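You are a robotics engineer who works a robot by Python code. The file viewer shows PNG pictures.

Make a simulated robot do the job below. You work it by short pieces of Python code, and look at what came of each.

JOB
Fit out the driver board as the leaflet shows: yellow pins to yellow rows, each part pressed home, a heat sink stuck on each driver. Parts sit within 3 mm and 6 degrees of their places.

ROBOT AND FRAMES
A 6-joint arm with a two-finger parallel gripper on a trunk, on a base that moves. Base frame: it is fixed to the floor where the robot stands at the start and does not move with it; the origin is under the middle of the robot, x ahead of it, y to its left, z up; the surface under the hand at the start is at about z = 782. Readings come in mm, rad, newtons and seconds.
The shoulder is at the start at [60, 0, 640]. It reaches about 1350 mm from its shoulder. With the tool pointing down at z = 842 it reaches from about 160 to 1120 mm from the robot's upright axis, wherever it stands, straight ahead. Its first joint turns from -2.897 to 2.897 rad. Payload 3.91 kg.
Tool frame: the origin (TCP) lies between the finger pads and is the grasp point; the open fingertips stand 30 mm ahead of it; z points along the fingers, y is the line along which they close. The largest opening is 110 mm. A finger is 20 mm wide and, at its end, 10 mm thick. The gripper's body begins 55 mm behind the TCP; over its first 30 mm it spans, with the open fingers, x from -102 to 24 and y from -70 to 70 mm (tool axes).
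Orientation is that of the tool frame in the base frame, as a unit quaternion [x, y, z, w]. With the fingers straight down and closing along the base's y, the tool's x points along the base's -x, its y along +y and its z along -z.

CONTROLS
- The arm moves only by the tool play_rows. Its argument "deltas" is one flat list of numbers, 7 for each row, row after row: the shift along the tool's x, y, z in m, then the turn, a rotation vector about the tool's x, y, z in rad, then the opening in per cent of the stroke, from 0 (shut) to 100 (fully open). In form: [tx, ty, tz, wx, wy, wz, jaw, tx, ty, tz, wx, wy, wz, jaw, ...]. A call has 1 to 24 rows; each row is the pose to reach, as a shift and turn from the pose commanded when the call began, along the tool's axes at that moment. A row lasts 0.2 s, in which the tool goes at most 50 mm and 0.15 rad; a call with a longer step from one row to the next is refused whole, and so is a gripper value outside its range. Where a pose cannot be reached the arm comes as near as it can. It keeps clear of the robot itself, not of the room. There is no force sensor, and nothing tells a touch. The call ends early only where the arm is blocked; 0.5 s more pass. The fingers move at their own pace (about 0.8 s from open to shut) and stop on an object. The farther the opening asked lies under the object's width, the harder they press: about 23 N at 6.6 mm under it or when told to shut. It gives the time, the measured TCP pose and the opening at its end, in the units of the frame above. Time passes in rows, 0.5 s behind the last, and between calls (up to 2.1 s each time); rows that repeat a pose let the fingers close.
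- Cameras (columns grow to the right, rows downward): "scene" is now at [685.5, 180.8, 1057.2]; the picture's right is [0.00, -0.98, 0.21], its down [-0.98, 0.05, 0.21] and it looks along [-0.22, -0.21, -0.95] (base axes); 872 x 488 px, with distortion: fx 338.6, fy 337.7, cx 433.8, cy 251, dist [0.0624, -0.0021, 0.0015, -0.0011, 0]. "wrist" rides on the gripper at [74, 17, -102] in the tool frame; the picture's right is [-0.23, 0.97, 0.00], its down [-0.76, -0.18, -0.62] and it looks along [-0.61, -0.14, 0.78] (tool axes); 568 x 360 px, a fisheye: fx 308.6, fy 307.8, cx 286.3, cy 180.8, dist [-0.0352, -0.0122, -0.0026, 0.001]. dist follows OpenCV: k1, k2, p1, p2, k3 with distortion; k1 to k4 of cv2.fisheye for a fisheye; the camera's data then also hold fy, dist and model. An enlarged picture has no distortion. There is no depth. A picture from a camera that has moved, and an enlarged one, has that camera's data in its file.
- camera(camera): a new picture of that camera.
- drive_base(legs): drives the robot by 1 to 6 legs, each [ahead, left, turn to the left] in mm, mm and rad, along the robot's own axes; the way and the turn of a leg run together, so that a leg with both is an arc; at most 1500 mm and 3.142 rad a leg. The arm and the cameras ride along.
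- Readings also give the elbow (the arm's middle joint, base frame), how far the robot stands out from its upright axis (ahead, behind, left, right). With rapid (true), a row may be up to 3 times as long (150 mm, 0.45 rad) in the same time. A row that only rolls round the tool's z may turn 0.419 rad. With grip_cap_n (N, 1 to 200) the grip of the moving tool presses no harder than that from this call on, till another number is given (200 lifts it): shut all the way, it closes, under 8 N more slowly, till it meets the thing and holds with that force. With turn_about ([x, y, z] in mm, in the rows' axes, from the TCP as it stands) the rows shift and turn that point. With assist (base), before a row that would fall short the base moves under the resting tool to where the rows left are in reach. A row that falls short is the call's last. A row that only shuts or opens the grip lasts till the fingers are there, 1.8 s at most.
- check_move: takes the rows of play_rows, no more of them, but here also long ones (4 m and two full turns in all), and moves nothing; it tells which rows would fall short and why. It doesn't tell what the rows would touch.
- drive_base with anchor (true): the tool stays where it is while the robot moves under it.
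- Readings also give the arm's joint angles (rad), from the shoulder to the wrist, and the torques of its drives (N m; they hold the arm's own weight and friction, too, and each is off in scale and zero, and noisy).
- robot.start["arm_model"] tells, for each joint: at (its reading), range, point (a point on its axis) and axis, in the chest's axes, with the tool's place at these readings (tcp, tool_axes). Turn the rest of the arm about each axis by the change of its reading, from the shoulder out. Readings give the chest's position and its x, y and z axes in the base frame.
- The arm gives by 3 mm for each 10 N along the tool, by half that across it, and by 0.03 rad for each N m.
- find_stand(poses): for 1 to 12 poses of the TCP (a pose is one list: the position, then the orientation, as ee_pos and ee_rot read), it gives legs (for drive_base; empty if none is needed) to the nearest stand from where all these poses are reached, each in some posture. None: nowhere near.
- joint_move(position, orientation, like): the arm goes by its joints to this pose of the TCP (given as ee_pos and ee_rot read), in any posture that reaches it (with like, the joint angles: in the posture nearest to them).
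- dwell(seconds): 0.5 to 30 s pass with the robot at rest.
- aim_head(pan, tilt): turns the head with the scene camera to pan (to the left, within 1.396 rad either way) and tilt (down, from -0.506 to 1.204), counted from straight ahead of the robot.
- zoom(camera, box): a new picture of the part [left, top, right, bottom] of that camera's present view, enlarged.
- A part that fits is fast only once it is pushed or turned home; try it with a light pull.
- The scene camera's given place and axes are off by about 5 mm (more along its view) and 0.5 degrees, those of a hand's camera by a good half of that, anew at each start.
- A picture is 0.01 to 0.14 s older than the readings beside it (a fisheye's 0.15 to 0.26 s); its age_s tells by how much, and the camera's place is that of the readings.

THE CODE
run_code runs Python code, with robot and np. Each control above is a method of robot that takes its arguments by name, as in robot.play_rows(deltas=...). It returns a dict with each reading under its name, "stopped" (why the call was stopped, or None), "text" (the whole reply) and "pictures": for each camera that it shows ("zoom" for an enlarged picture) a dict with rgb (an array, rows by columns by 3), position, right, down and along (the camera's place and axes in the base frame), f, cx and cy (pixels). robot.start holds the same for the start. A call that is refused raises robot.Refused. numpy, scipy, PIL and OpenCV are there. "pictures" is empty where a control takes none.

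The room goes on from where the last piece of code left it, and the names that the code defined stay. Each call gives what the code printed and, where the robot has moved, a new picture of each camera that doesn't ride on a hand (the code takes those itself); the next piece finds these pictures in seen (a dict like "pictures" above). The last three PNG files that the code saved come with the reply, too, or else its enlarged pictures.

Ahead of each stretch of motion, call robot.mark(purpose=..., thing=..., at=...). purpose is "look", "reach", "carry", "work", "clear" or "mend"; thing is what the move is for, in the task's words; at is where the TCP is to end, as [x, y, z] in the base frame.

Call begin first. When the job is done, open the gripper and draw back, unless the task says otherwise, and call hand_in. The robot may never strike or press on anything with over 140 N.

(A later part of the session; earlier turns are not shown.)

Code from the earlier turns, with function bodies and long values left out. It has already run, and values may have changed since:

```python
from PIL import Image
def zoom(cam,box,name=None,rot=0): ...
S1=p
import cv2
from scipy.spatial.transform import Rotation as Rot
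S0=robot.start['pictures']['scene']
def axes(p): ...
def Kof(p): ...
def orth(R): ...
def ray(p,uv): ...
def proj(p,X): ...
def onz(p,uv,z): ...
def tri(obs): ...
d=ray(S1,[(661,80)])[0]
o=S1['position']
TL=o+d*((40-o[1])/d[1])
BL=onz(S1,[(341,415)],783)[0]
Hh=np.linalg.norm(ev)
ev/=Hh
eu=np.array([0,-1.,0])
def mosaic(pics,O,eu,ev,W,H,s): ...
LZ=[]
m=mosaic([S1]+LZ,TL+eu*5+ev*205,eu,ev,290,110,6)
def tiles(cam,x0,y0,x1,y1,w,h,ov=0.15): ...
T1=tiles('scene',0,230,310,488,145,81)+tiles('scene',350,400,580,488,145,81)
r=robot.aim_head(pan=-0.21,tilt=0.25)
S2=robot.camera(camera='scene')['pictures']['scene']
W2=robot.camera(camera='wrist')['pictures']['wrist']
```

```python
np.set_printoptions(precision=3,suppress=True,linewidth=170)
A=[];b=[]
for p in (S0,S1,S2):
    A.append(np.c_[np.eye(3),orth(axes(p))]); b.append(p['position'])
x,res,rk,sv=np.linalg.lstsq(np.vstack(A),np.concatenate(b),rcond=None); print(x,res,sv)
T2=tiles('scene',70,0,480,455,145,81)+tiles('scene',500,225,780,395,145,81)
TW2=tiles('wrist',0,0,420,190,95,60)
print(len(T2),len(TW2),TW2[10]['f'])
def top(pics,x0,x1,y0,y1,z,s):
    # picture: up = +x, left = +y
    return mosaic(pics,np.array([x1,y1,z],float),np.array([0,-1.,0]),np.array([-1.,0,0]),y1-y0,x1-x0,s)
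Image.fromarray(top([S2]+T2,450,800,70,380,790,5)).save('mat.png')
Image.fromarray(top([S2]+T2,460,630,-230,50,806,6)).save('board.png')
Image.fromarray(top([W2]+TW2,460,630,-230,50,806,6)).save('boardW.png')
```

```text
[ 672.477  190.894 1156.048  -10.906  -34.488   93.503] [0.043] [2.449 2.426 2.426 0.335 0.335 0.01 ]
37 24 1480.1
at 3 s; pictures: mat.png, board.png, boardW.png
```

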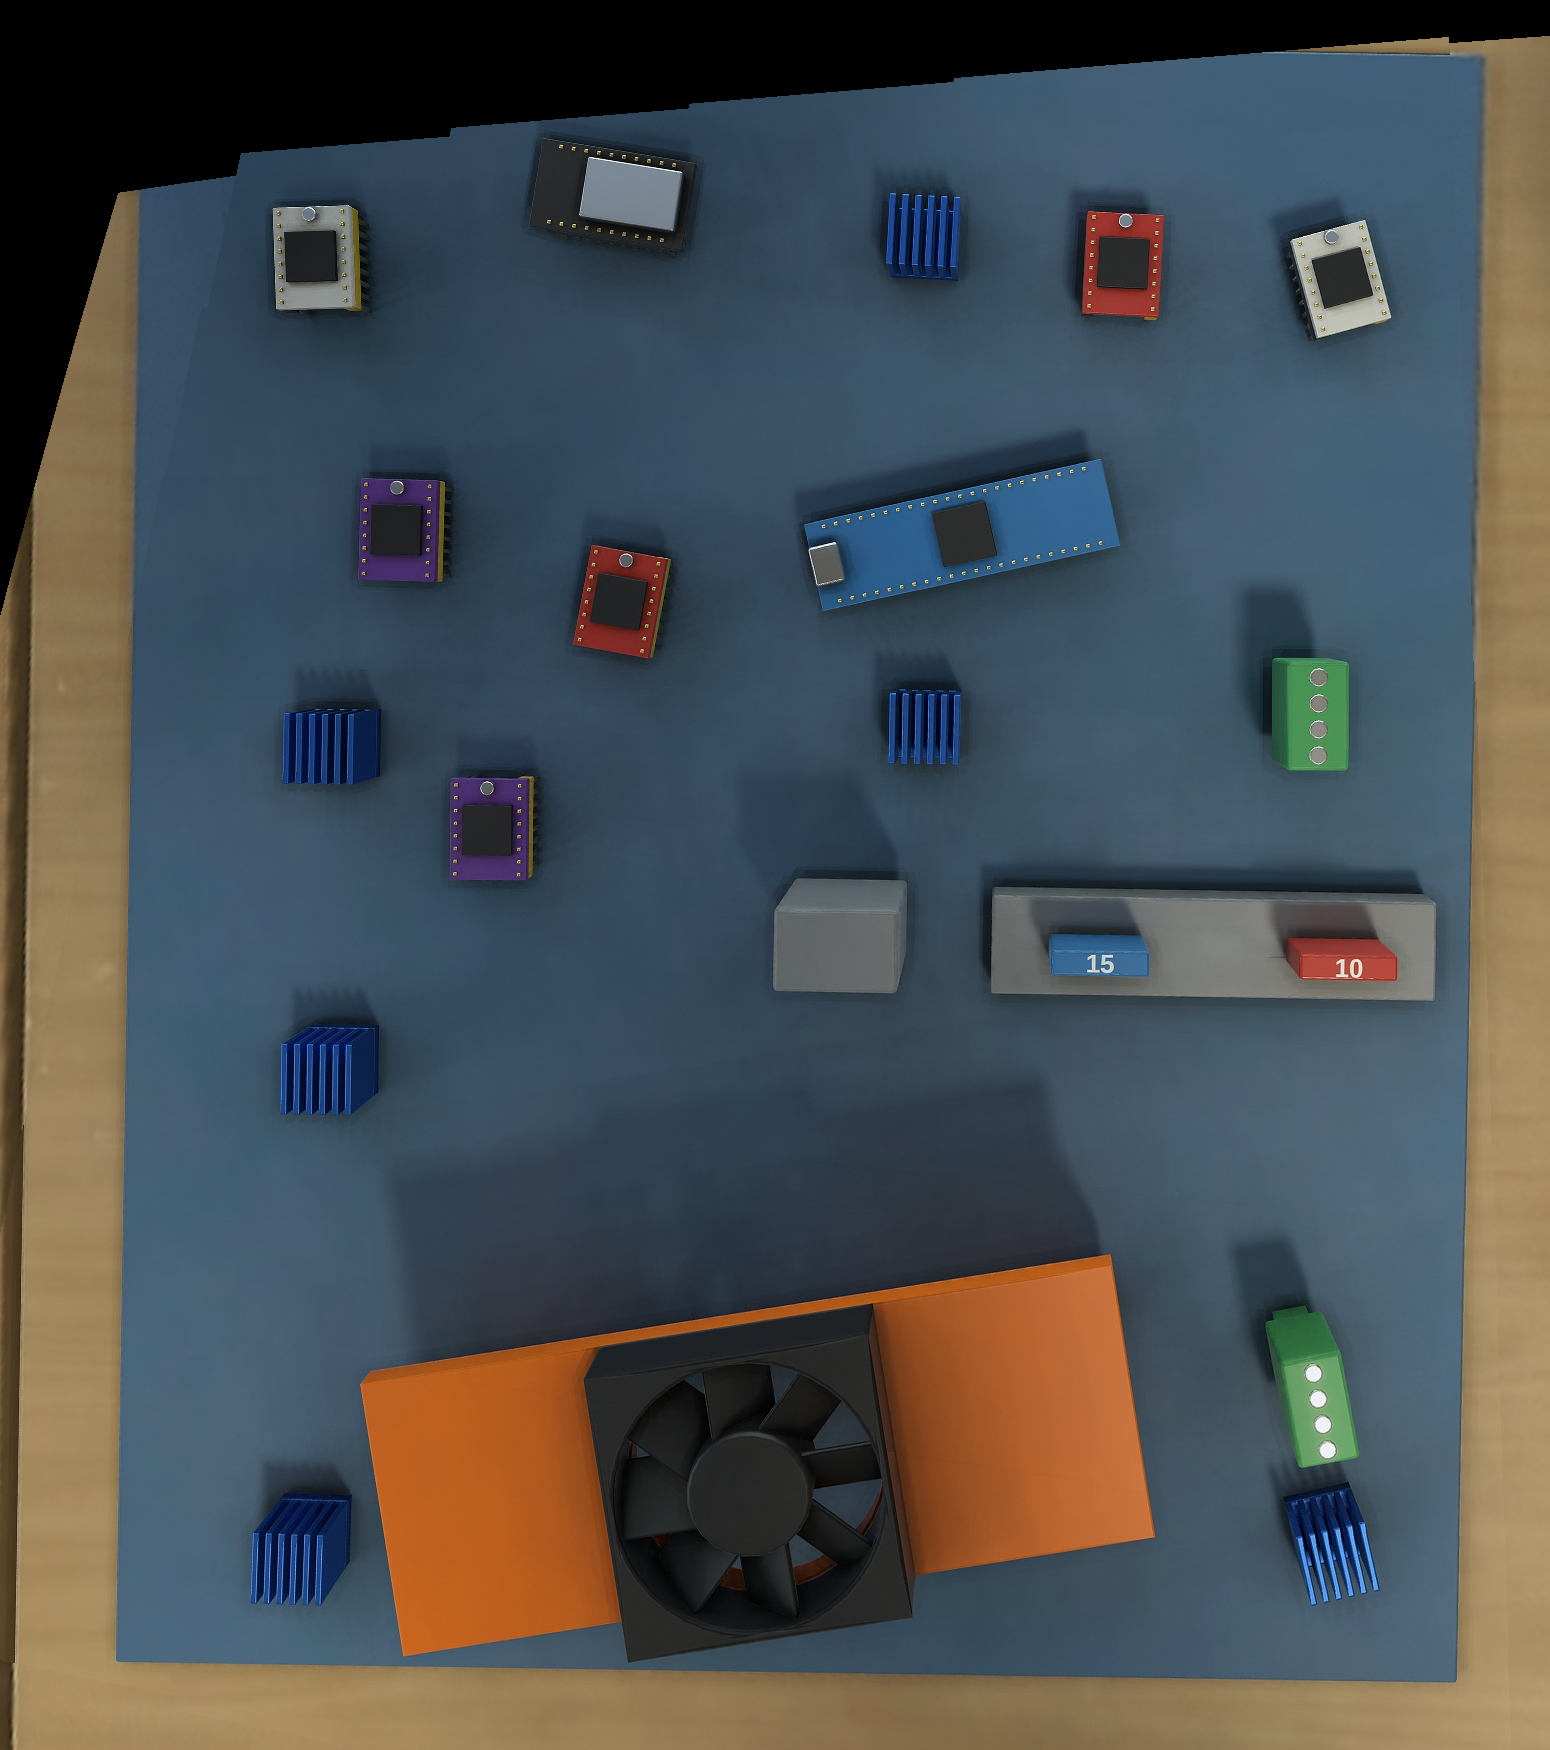

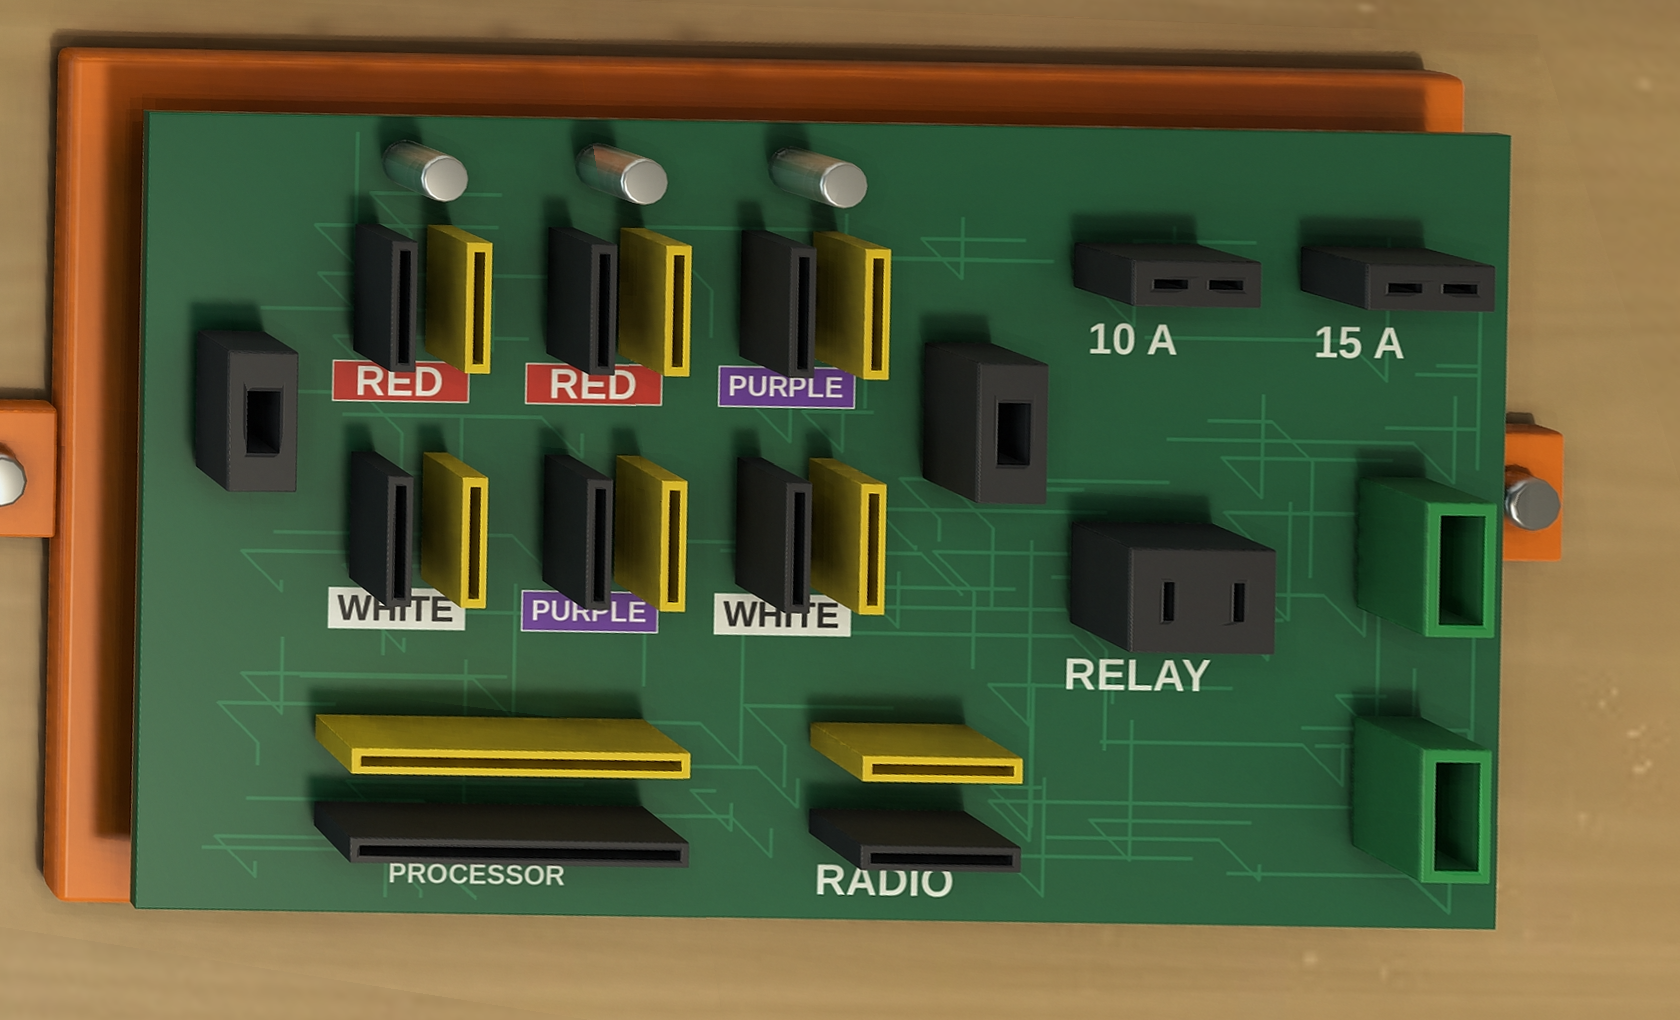

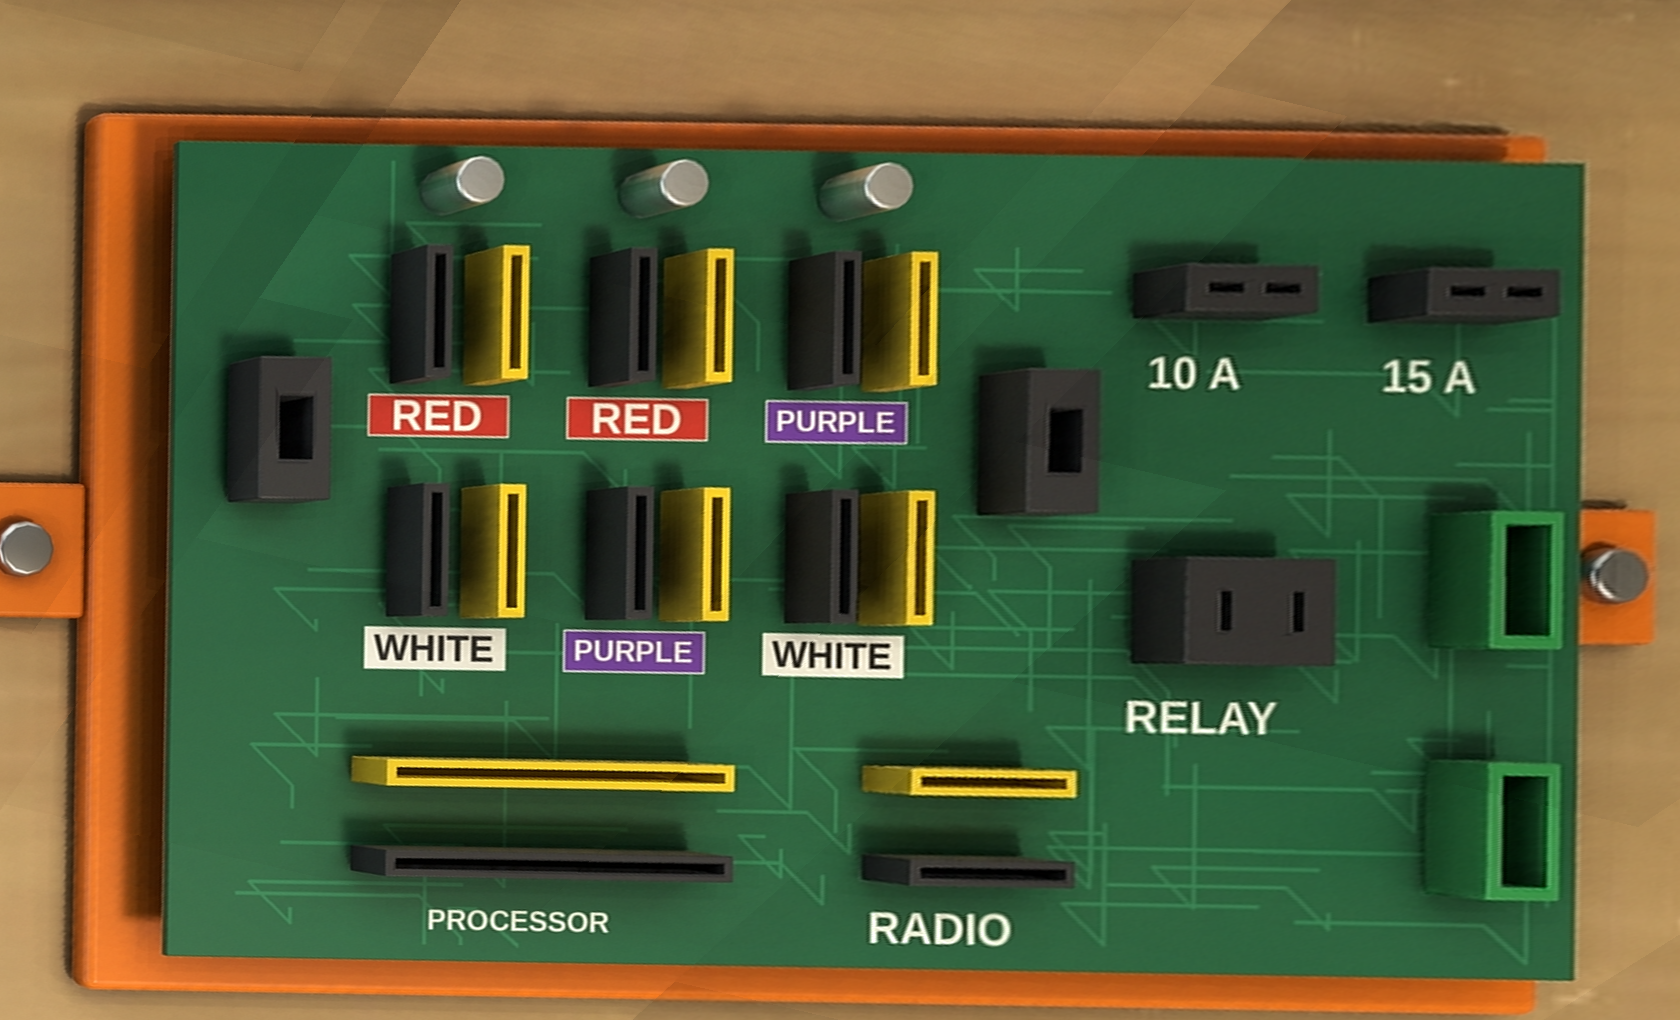

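```python
def sheet(ims,cols,name):
    ims=[np.asarray(i) for i in ims]
    h=max(i.shape[0] for i in ims); w=max(i.shape[1] for i in ims)
    rows=(len(ims)+cols-1)//cols
    o=np.zeros((rows*h,cols*w,3),np.uint8)
    for k,i in enumerate(ims): o[(k//cols)*h:(k//cols)*h+i.shape[0],(k%cols)*w:(k%cols)*w+i.shape[1]]=i
    Image.fromarray(o).save(name)
FL=zoom('wrist',[125,125,215,215]); FR=zoom('wrist',[380,80,470,170])
FL2=zoom('wrist',[80,120,220,260]); FR2=zoom('wrist',[380,80,520,220])
sheet([FL['rgb'],FR['rgb'],FL2['rgb'],FR2['rgb']],2,'fing.png')
a=[zoom('wrist',b)['rgb'] for b in ([255,90,335,150],[325,130,405,190],[190,40,320,110],[195,85,275,145],[170,0,280,50],[225,135,325,190])]
sheet(a,3,'parts.png')
print(FL['rgb'].shape)
```

```text
(568, 568, 3)
at 3 s; pictures: fing.png, parts.png
```

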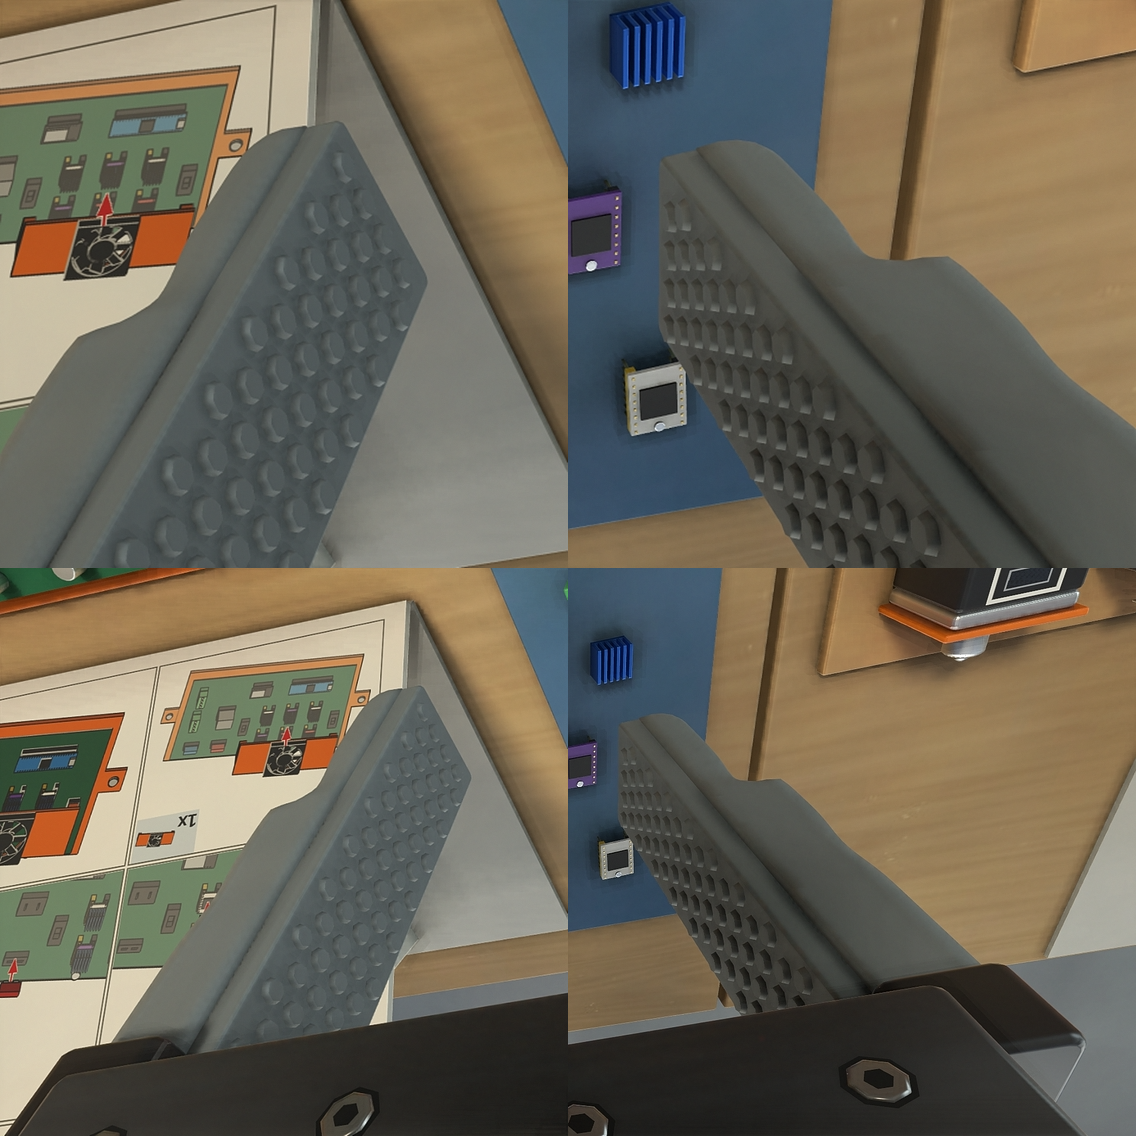

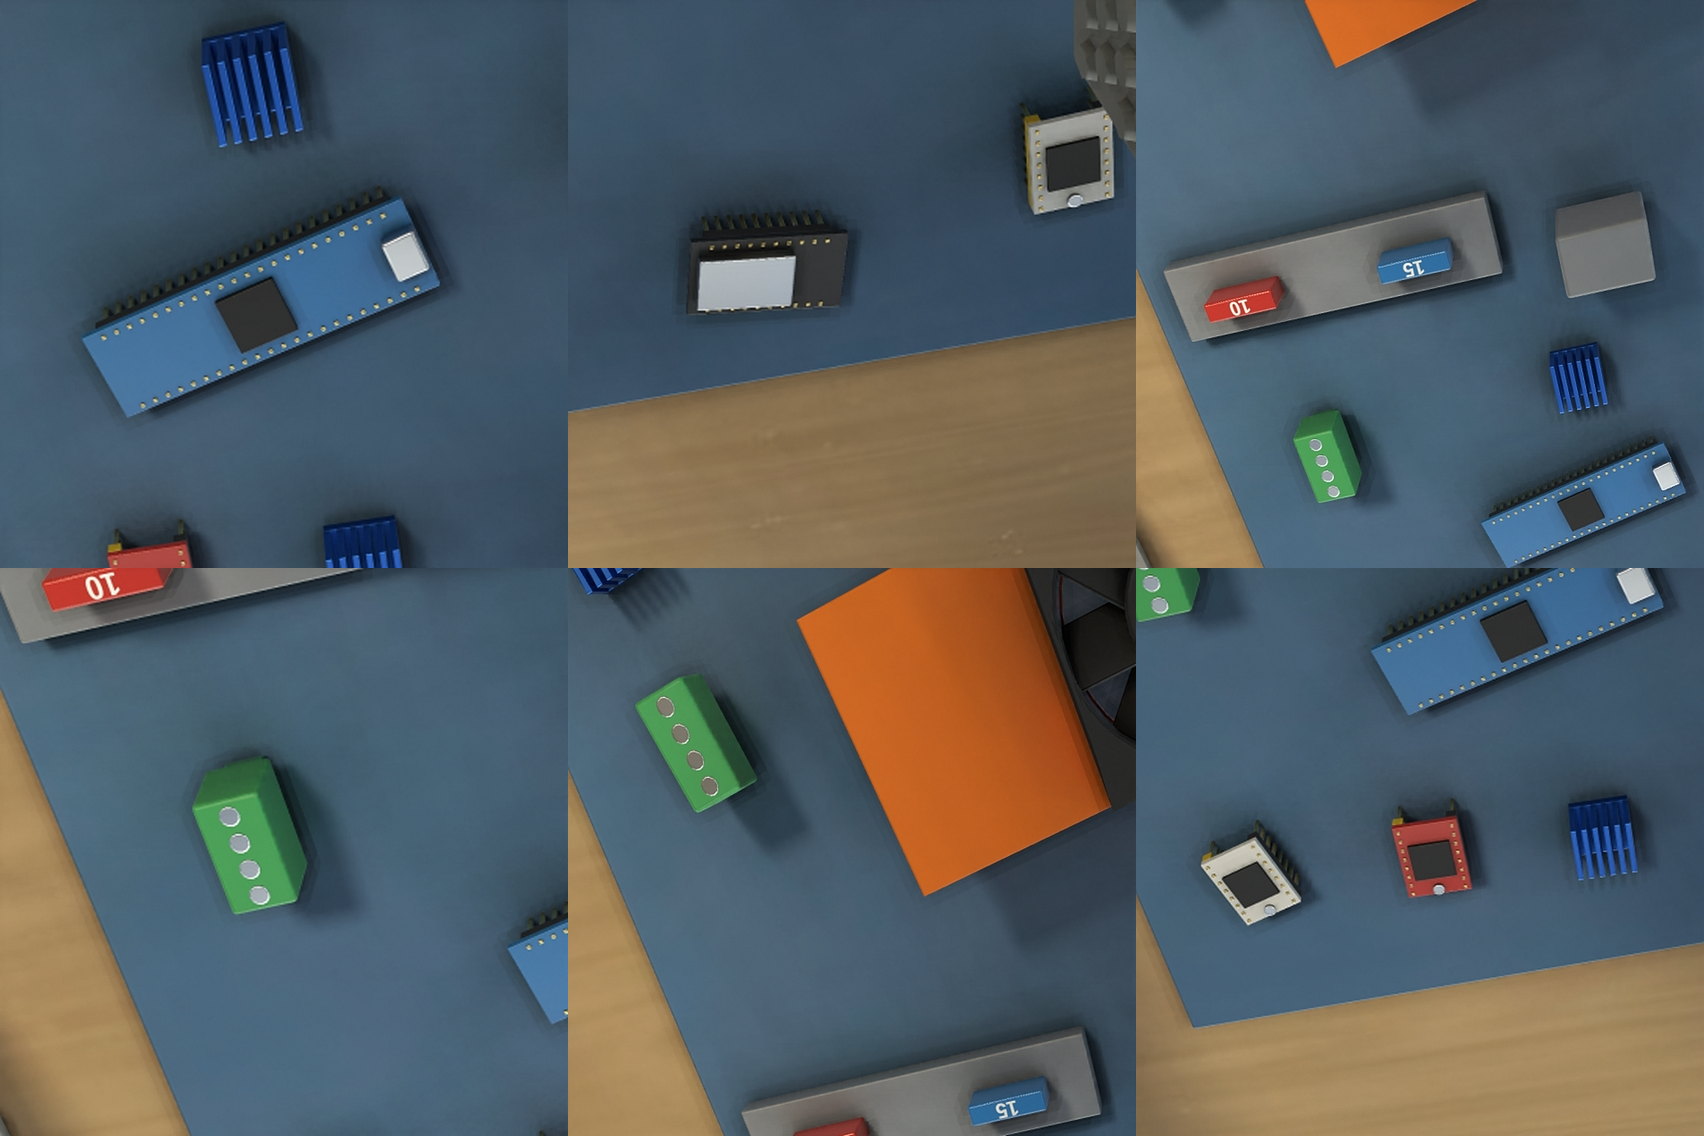

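```python
def pose(r): return np.array(r['ee_pos'],float),Rot.from_quat(r['ee_rot']).as_matrix()
P0,R0=pose(r)
def totool(p,P,R):
    q=dict(p); q['position']=R.T@(p['position']-P)
    for k in('right','down','along'): q[k]=R.T@p[k]
    return q
def ony(p,uv,y):
    d=ray(p,uv); o=np.array(p['position'],float); return o+d*((y-o[1])/d[:,1])[:,None]
print(ony(totool(FL,P0,R0),[(340,123),(428,278)],-55))
print(ony(totool(FR,P0,R0),[(92,160),(92,330)],55))
print(totool(W2,P0,R0)['position'],axes(totool(W2,P0,R0)).T)
print(totool(S2,P0,R0)['position'])
def Rdown(yaw): return Rot.from_euler('z',yaw).as_matrix()@np.diag([-1.,1,-1])
def row(Pc,Rc,P,R,jaw):
    return list(Rc.T@(np.array(P)-Pc)/1000)+list(Rot.from_matrix(Rc.T@R).as_rotvec())+[float(jaw)]
rows=[]
for P,y in (([693,187,900],0.21),([693,187,816],0.21),([495,-37,900],0),([495,-37,835],0),([580,-195,835],0),([760,310,816],0),([680,190,960],0)):
    rows+=row(P0,R0,P,Rdown(y),80)
c=robot.check_move(deltas=rows); print(c['text'])
```

```text
[[ 10.353 -55.     28.312]
 [ -8.672 -55.     29.097]]
[[11.706 55.    26.459]
 [-6.766 55.    26.132]]
[  72.204   17.193 -101.725] [[-0.227  0.974 -0.002]
 [-0.761 -0.178 -0.623]
 [-0.608 -0.14   0.782]]
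[-86.628 -20.444 -35.992]
every row is in reach
at 3 s; pictures: scene
```

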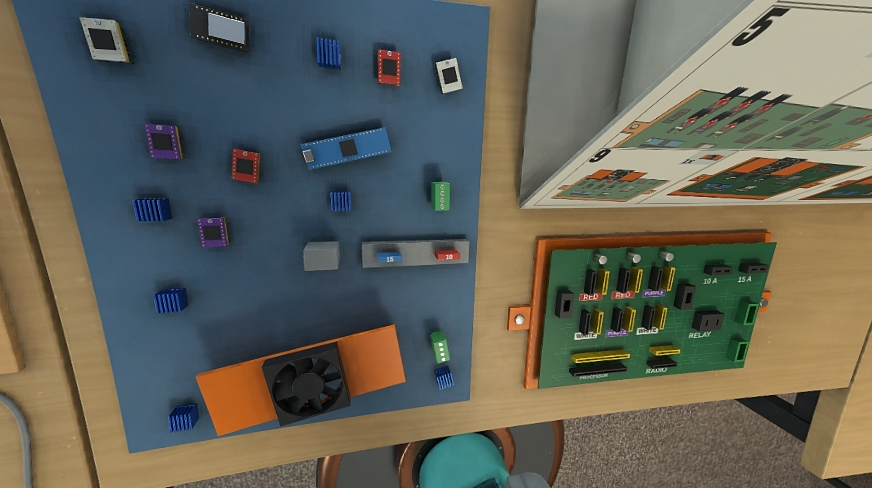

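```python
from scipy.spatial.transform import Slerp
class ST: pass
st=ST(); st.Pc=np.array([595.9,201.1,1021.0]); st.Rc=Rot.from_quat([0,1,-0.0015,-0.0005]).as_matrix(); st.jaw=100.; st.r=r
LOG=[]
def J(mm): return float(np.clip(mm/110*100,0,100))
def play(poses,**kw):
    # poses: list of (P,R,jaw%) in the base frame
    r=None
    for i in range(0,len(poses),24):
        ch=poses[i:i+24]; d=[]
        for P,R,j in ch: d+=row(st.Pc,st.Rc,P,R,j)
        r=robot.play_rows(deltas=[float(v) for v in d],**kw)
        st.Pc=np.array(ch[-1][0],float); st.Rc=ch[-1][1].copy(); st.jaw=ch[-1][2]; st.r=r
        P,R=pose(r); LOG.append((r['t'],st.Pc.copy(),st.Rc.copy(),P,R,r['finger_gap'],r['joint angles']))
        if r['stopped']:
            print('STOPPED',r['stopped'],r['text']); raise RuntimeError('stopped')
    return r
def path(wps,R1=None,jaw=None,vmax=45.,acc=18.,vend=4.,rad=25.,rot_span=(0.,0.85),jaw_span=(0.,0.7)):
    # smooth path from the commanded pose through wps (corners rounded); turn and opening change on the way
    pts=[st.Pc]+[np.array(w,float) for w in wps]; dense=[pts[0]]
    for i in range(1,len(pts)-1):
        a,b,c=pts[i-1],pts[i],pts[i+1]; la,lc=np.linalg.norm(b-a),np.linalg.norm(c-b)
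        ra=min(rad,la*(0.5 if i>1 else 0.9)); rc=min(rad,lc*(0.5 if i<len(pts)-2 else 0.9))
        p0=b+(a-b)/la*ra; p2=b+(c-b)/lc*rc
        for t in np.linspace(0,1,15): dense.append((1-t)**2*p0+2*t*(1-t)*b+t*t*p2)
    dense.append(pts[-1]); dense=np.array(dense)
    s=np.r_[0,np.cumsum(np.linalg.norm(np.diff(dense,axis=0),axis=1)+1e-9)]; L=s[-1]
    R1=st.Rc if R1 is None else R1; jaw=st.jaw if jaw is None else jaw
    rv=Rot.from_matrix(st.Rc.T@R1).as_rotvec(); ang=np.linalg.norm(rv)
    if ang>0.02: vmax=min(vmax,max(L*(rot_span[1]-rot_span[0])*0.09/ang,0.5))
    ss=np.linspace(0,L,400); v=np.minimum(vmax,np.minimum(np.sqrt(3**2+2*acc*ss),np.sqrt(vend**2+2*acc*0.6*(L-ss))))
    t=np.r_[0,np.cumsum(np.diff(ss)/((v[1:]+v[:-1])/2))]; n=max(1,int(np.ceil(t[-1])))
    out=[]
    for tk in np.arange(1,n+1)/n*t[-1]:
        sk=np.interp(tk,t,ss); P=np.array([np.interp(sk,s,dense[:,k]) for k in range(3)]); u=sk/L
        a=np.clip((u-rot_span[0])/(rot_span[1]-rot_span[0]),0,1); a=a*a*(3-2*a)
        b=np.clip((u-jaw_span[0])/(jaw_span[1]-jaw_span[0]),0,1)
        out.append((P,st.Rc@Rot.from_rotvec(rv*a).as_matrix(),jaw if b>0 else st.jaw))
    return out
def yawof(R): return np.arctan2(-R[0,1],R[1,1])
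def status(r=None):
    r=r or st.r; P,R=pose(r)
    print('t',r['t'],'P',P,'cmd-err',P-st.Pc,'rot-err(mrad,base)',Rot.from_matrix(R@st.Rc.T).as_rotvec()*1000,'yaw',round(yawof(R),4),'gap',r['finger_gap'])
def go(wps,R1=None,jaw=None,hold=0,cap=None,**kw):
    ps=path(wps,R1,jaw,**kw); ps+= [ps[-1]]*hold
    r=play(ps,**({'grip_cap_n':cap} if cap else {})); status(r); return r
robot.mark(purpose='reach',thing='processor',at=[650,193,930])
r=go([[650,193,930]],Rdown(0.11),100)
print(r['text']); print(r['pictures'].keys())
S3=robot.camera(camera='scene')['pictures']['scene']; rw=robot.camera(camera='wrist'); W3=rw['pictures']['wrist']
print(rw.keys())
P3,R3=pose(r)
print(S3['position'],totool(S3,P3,R3)['position'],totool(W3,P3,R3)['position'])
Image.fromarray(W3['rgb']).resize((1136,720),Image.LANCZOS).save('w.png')
```

```text
t 5.2 P [651.1 193.7 931.9] cmd-err [1.1 0.7 1.9] rot-err(mrad,base) [5.994 0.33  0.109] yaw 0.1101 gap 110.0
t: 5.2
ee_pos: [651.1, 193.7, 931.9]
ee_rot: [-0.055, 0.998, 0.003, 0.0]
finger_gap: 110.0
joint angles: [-0.314, 0.049, 0.0, 1.772, 0.005, 1.312, 0.204]
joint torques: [-1.1, -27.36, -1.21, -27.09, 0.05, 0.12, -0.01]
elbow: [132.9, 22.8, 1231.2]
joints allow a turn about the tool's z of: [2.793, -3.142]
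robot x, y, heading: [-0.1, -1.5, -0.004]
stands out: [773.0, 305.0, 305.0, 305.0]
chest position: [61.5, 1.2, 638.9]
chest axes: [[1.0, 0.0, -0.0032], [0.0, 1.0, -0.0007], [0.0032, 0.0007, 1.0]]
head pan, tilt: [-0.209, 0.251]
dict_keys([])
dict_keys(['stopped', 'text', 'taken', 'pictures'])
[738.5 182.2 967.3] [-85.619 -20.822 -35.497] [  74.02    16.949 -102.125]
at 5 s; pictures: scene, w.png
```

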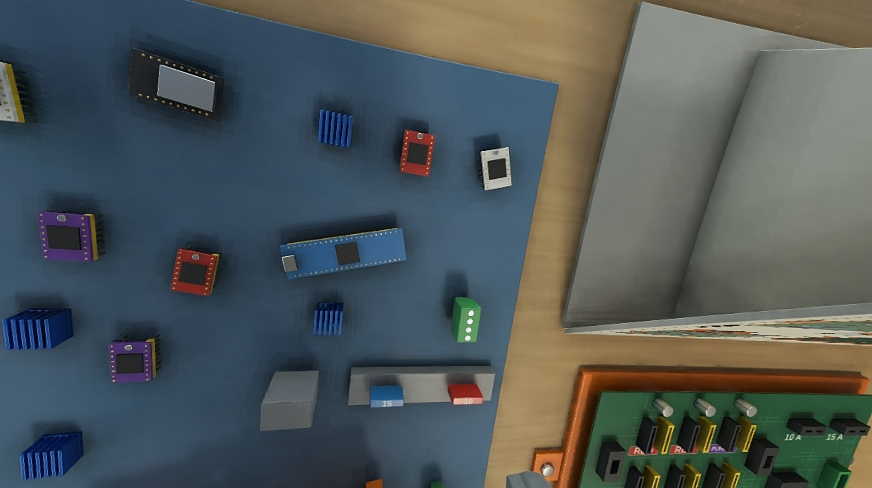

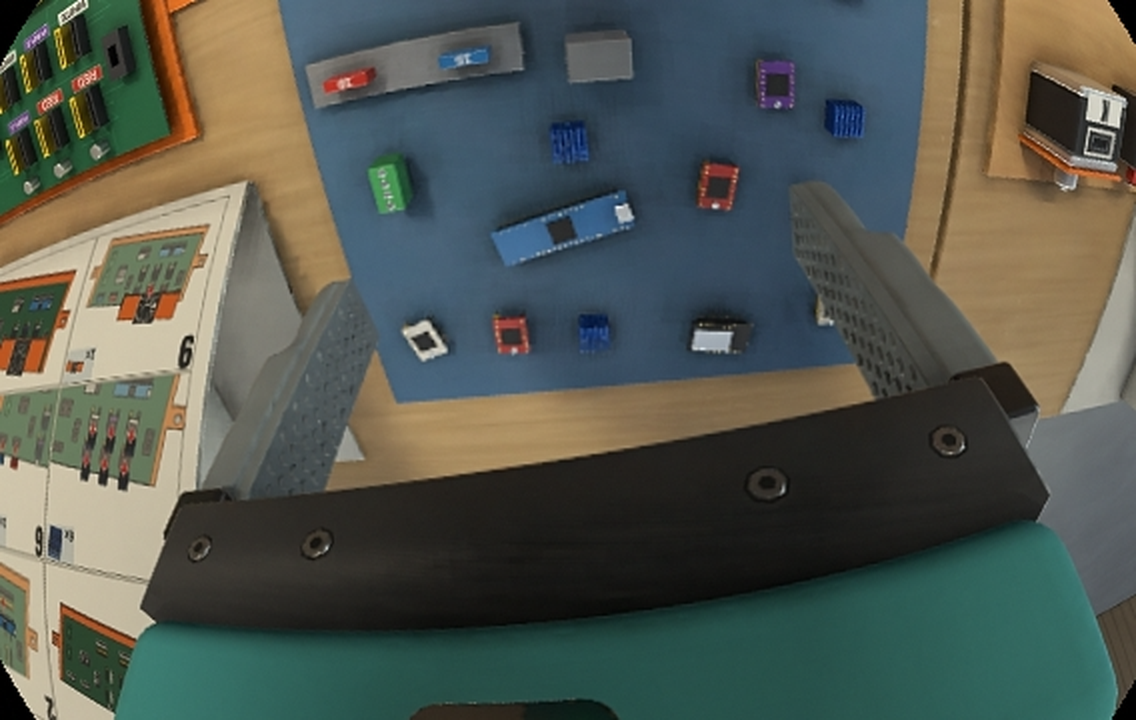

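```python
import time
t0=time.time()
T3=tiles('scene',0,30,530,488,145,81)+tiles('scene',560,370,872,488,145,81)
TW3=tiles('wrist',130,0,450,200,95,60)+tiles('wrist',0,0,110,110,95,60)
print(len(T3),len(TW3),time.time()-t0)
def relpose(a,b):
    Ra,Rb=orth(axes(a)),orth(axes(b)); return Ra.T@(b['position']-a['position']),Rot.from_matrix(Ra.T@Rb).as_rotvec()
print(relpose(W2,S2),relpose(W3,S3))
print(Rot.from_matrix(R0.T@orth(axes(W2))).as_rotvec(),Rot.from_matrix(R3.T@orth(axes(W3))).as_rotvec())
robot.mark(purpose='look',thing='processor',at=[650,193,930])
r=robot.aim_head(pan=0.0,tilt=0.5); st.r=r; status(r)
S4=robot.camera(camera='scene')['pictures']['scene']; W4=robot.camera(camera='wrist')['pictures']['wrist']
P4,R4=pose(r)
print(totool(S4,P4,R4)['position'],axes(totool(S4,P4,R4)).T,totool(W4,P4,R4)['position'])
Image.fromarray(W4['rgb']).resize((1136,720),Image.LANCZOS).save('w.png')
```

```text
41 20 70.92580556869507
(array([ -0.81 ,  86.64 , 153.159]), array([-0.225, -1.247,  2.581])) (array([ -0.222,  85.971, 154.788]), array([-0.223, -1.248,  2.58 ]))
[-0.481 -0.601  1.724] [-0.481 -0.608  1.724]
t 6.4 P [651.1 193.7 931.2] cmd-err [1.1 0.7 1.2] rot-err(mrad,base) [5.994 0.33  0.109] yaw 0.1101 gap 110.0
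[-61.644  -0.151 -37.381] [[ 0.001 -1.     0.   ]
 [ 0.879  0.    -0.476]
 [ 0.476  0.001  0.879]] [  74.197   18.079 -102.818]
at 6 s; pictures: scene, w.png
```

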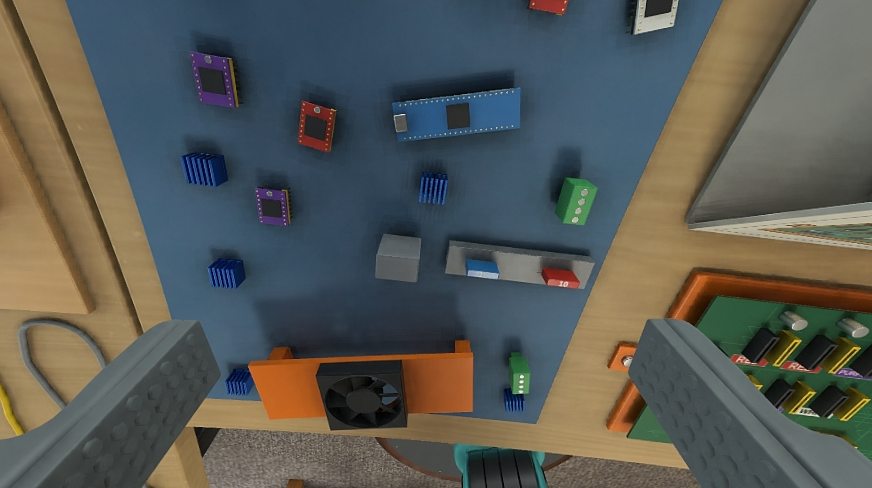

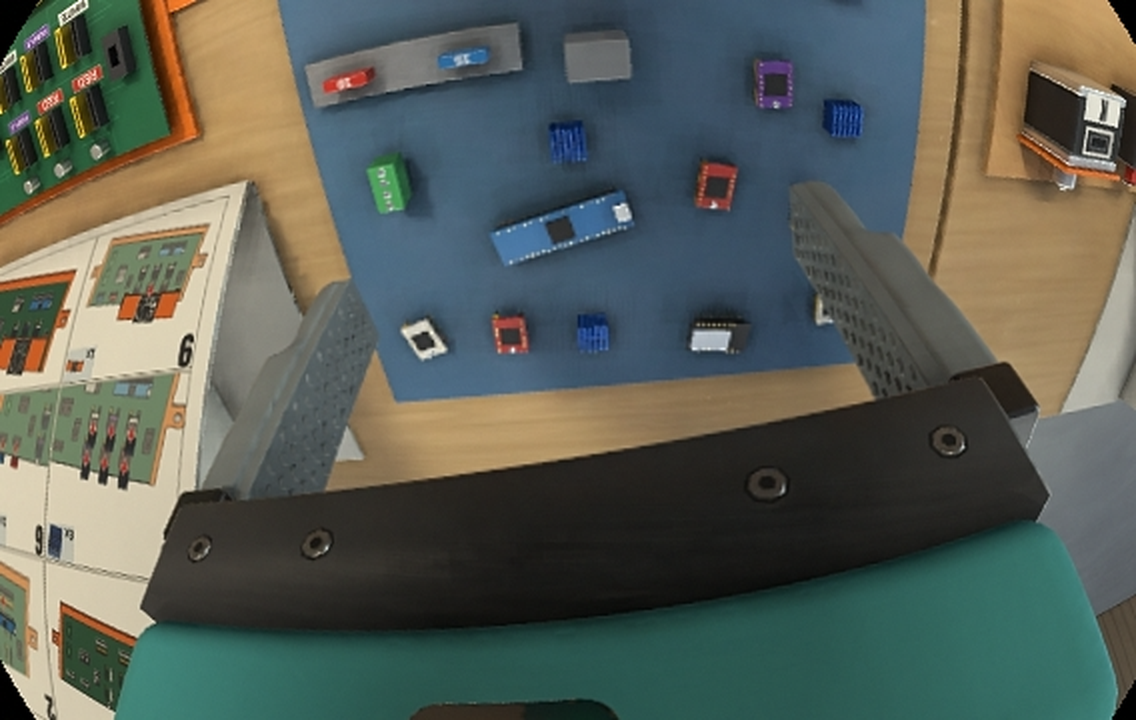

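```python
T4=tiles('scene',170,0,680,440,145,81)+tiles('scene',690,280,872,440,145,81)
TW4=tiles('wrist',130,0,450,200,95,60)+tiles('wrist',0,0,110,110,95,60)
SFL=zoom('scene',[130,305,275,386]); SFR=zoom('scene',[590,305,735,386])
WFL=zoom('wrist',[135,125,205,195]); WFR=zoom('wrist',[375,78,445,148])
class View:
    def __init__(s,name,cam,base,tl):
        s.name=name; s.cam=cam; s.pos0=np.array(base['position'],float); s.R0=orth(axes(base)); s.pos=s.pos0.copy(); s.R=s.R0.copy(); s.tiles=list(tl); s.base=base
    def pic(s,t):
        q=dict(t); q['position']=s.pos; q['right'],q['down'],q['along']=s.R.T; return q
    def rect(s,O,eu,ev,W,H,sc,usebase=False):
        # returns image, mask; pixel (i,j) is O+i/sc*eu+j/sc*ev
        uu,vv=np.meshgrid(np.arange(int(round(W*sc))+1)/sc,np.arange(int(round(H*sc))+1)/sc)
        X=np.asarray(O)+uu[...,None]*np.asarray(eu)+vv[...,None]*np.asarray(ev)
        c=(X-s.pos)@s.R; zz=np.maximum(c[...,2],1e-3); nx=c[...,0]/zz; ny=c[...,1]/zz
        out=np.zeros(uu.shape+(3,),np.uint8); done=np.zeros(uu.shape,bool); cand=[]
        for t in s.tiles:
            h,w=t['rgb'].shape[:2]
            if nx.max()*t['f']+t['cx']<0 or nx.min()*t['f']+t['cx']>w or ny.max()*t['f']+t['cy']<0 or ny.min()*t['f']+t['cy']>h: continue
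            u=(nx*t['f']+t['cx']).astype(np.float32); v=(ny*t['f']+t['cy']).astype(np.float32)
            ok=(u>=1)&(u<w-2)&(v>=1)&(v<h-2)
            if ok.any(): cand.append((ok.mean()+1e-6*t['f'],t,u,v,ok))
        cand.sort(key=lambda a:-a[0])
        for _,t,u,v,ok in cand:
            m=ok&~done
            if m.any(): out[m]=cv2.remap(t['rgb'],u,v,cv2.INTER_LINEAR)[m]; done|=m
        if usebase and not done.all():
            q=proj(s.pic(s.base),X.reshape(-1,3)).reshape(uu.shape+(2,)).astype(np.float32)
            out[~done]=cv2.remap(s.base['rgb'],q[...,0],q[...,1],cv2.INTER_CUBIC)[~done]
        return out,done
    def patch(s,C,a,b,sc,Rm=np.eye(3),usebase=False):
        # centred at C; a wide (along -y), b high (along -x) in the axes Rm
        eu=-Rm[:,1]; ev=-Rm[:,0]
        return s.rect(np.asarray(C)-eu*a/2-ev*b/2,eu,ev,a,b,sc,usebase)
    def nrm(s,X):
        c=(np.asarray(X,float)-s.pos)@s.R; return c/np.linalg.norm(c,axis=-1,keepdims=True)
V={}
V['S1']=View('S1','scene',S1,T1); V['S2']=View('S2','scene',S2,T2); V['W2']=View('W2','wrist',W2,TW2)
V['S3']=View('S3','scene',S3,T3); V['W3']=View('W3','wrist',W3,TW3); V['S4']=View('S4','scene',S4,T4); V['W4']=View('W4','wrist',W4,TW4)
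ims=[v.patch([693,187.6,792],80,40,8,usebase=True)[0] for v in V.values()]
sheet(ims,2,'a.png')
sheet([SFL['rgb'],SFR['rgb'],WFL['rgb'],WFR['rgb']],2,'b.png')
```

```text
at 6 s; pictures: a.png, b.png
```

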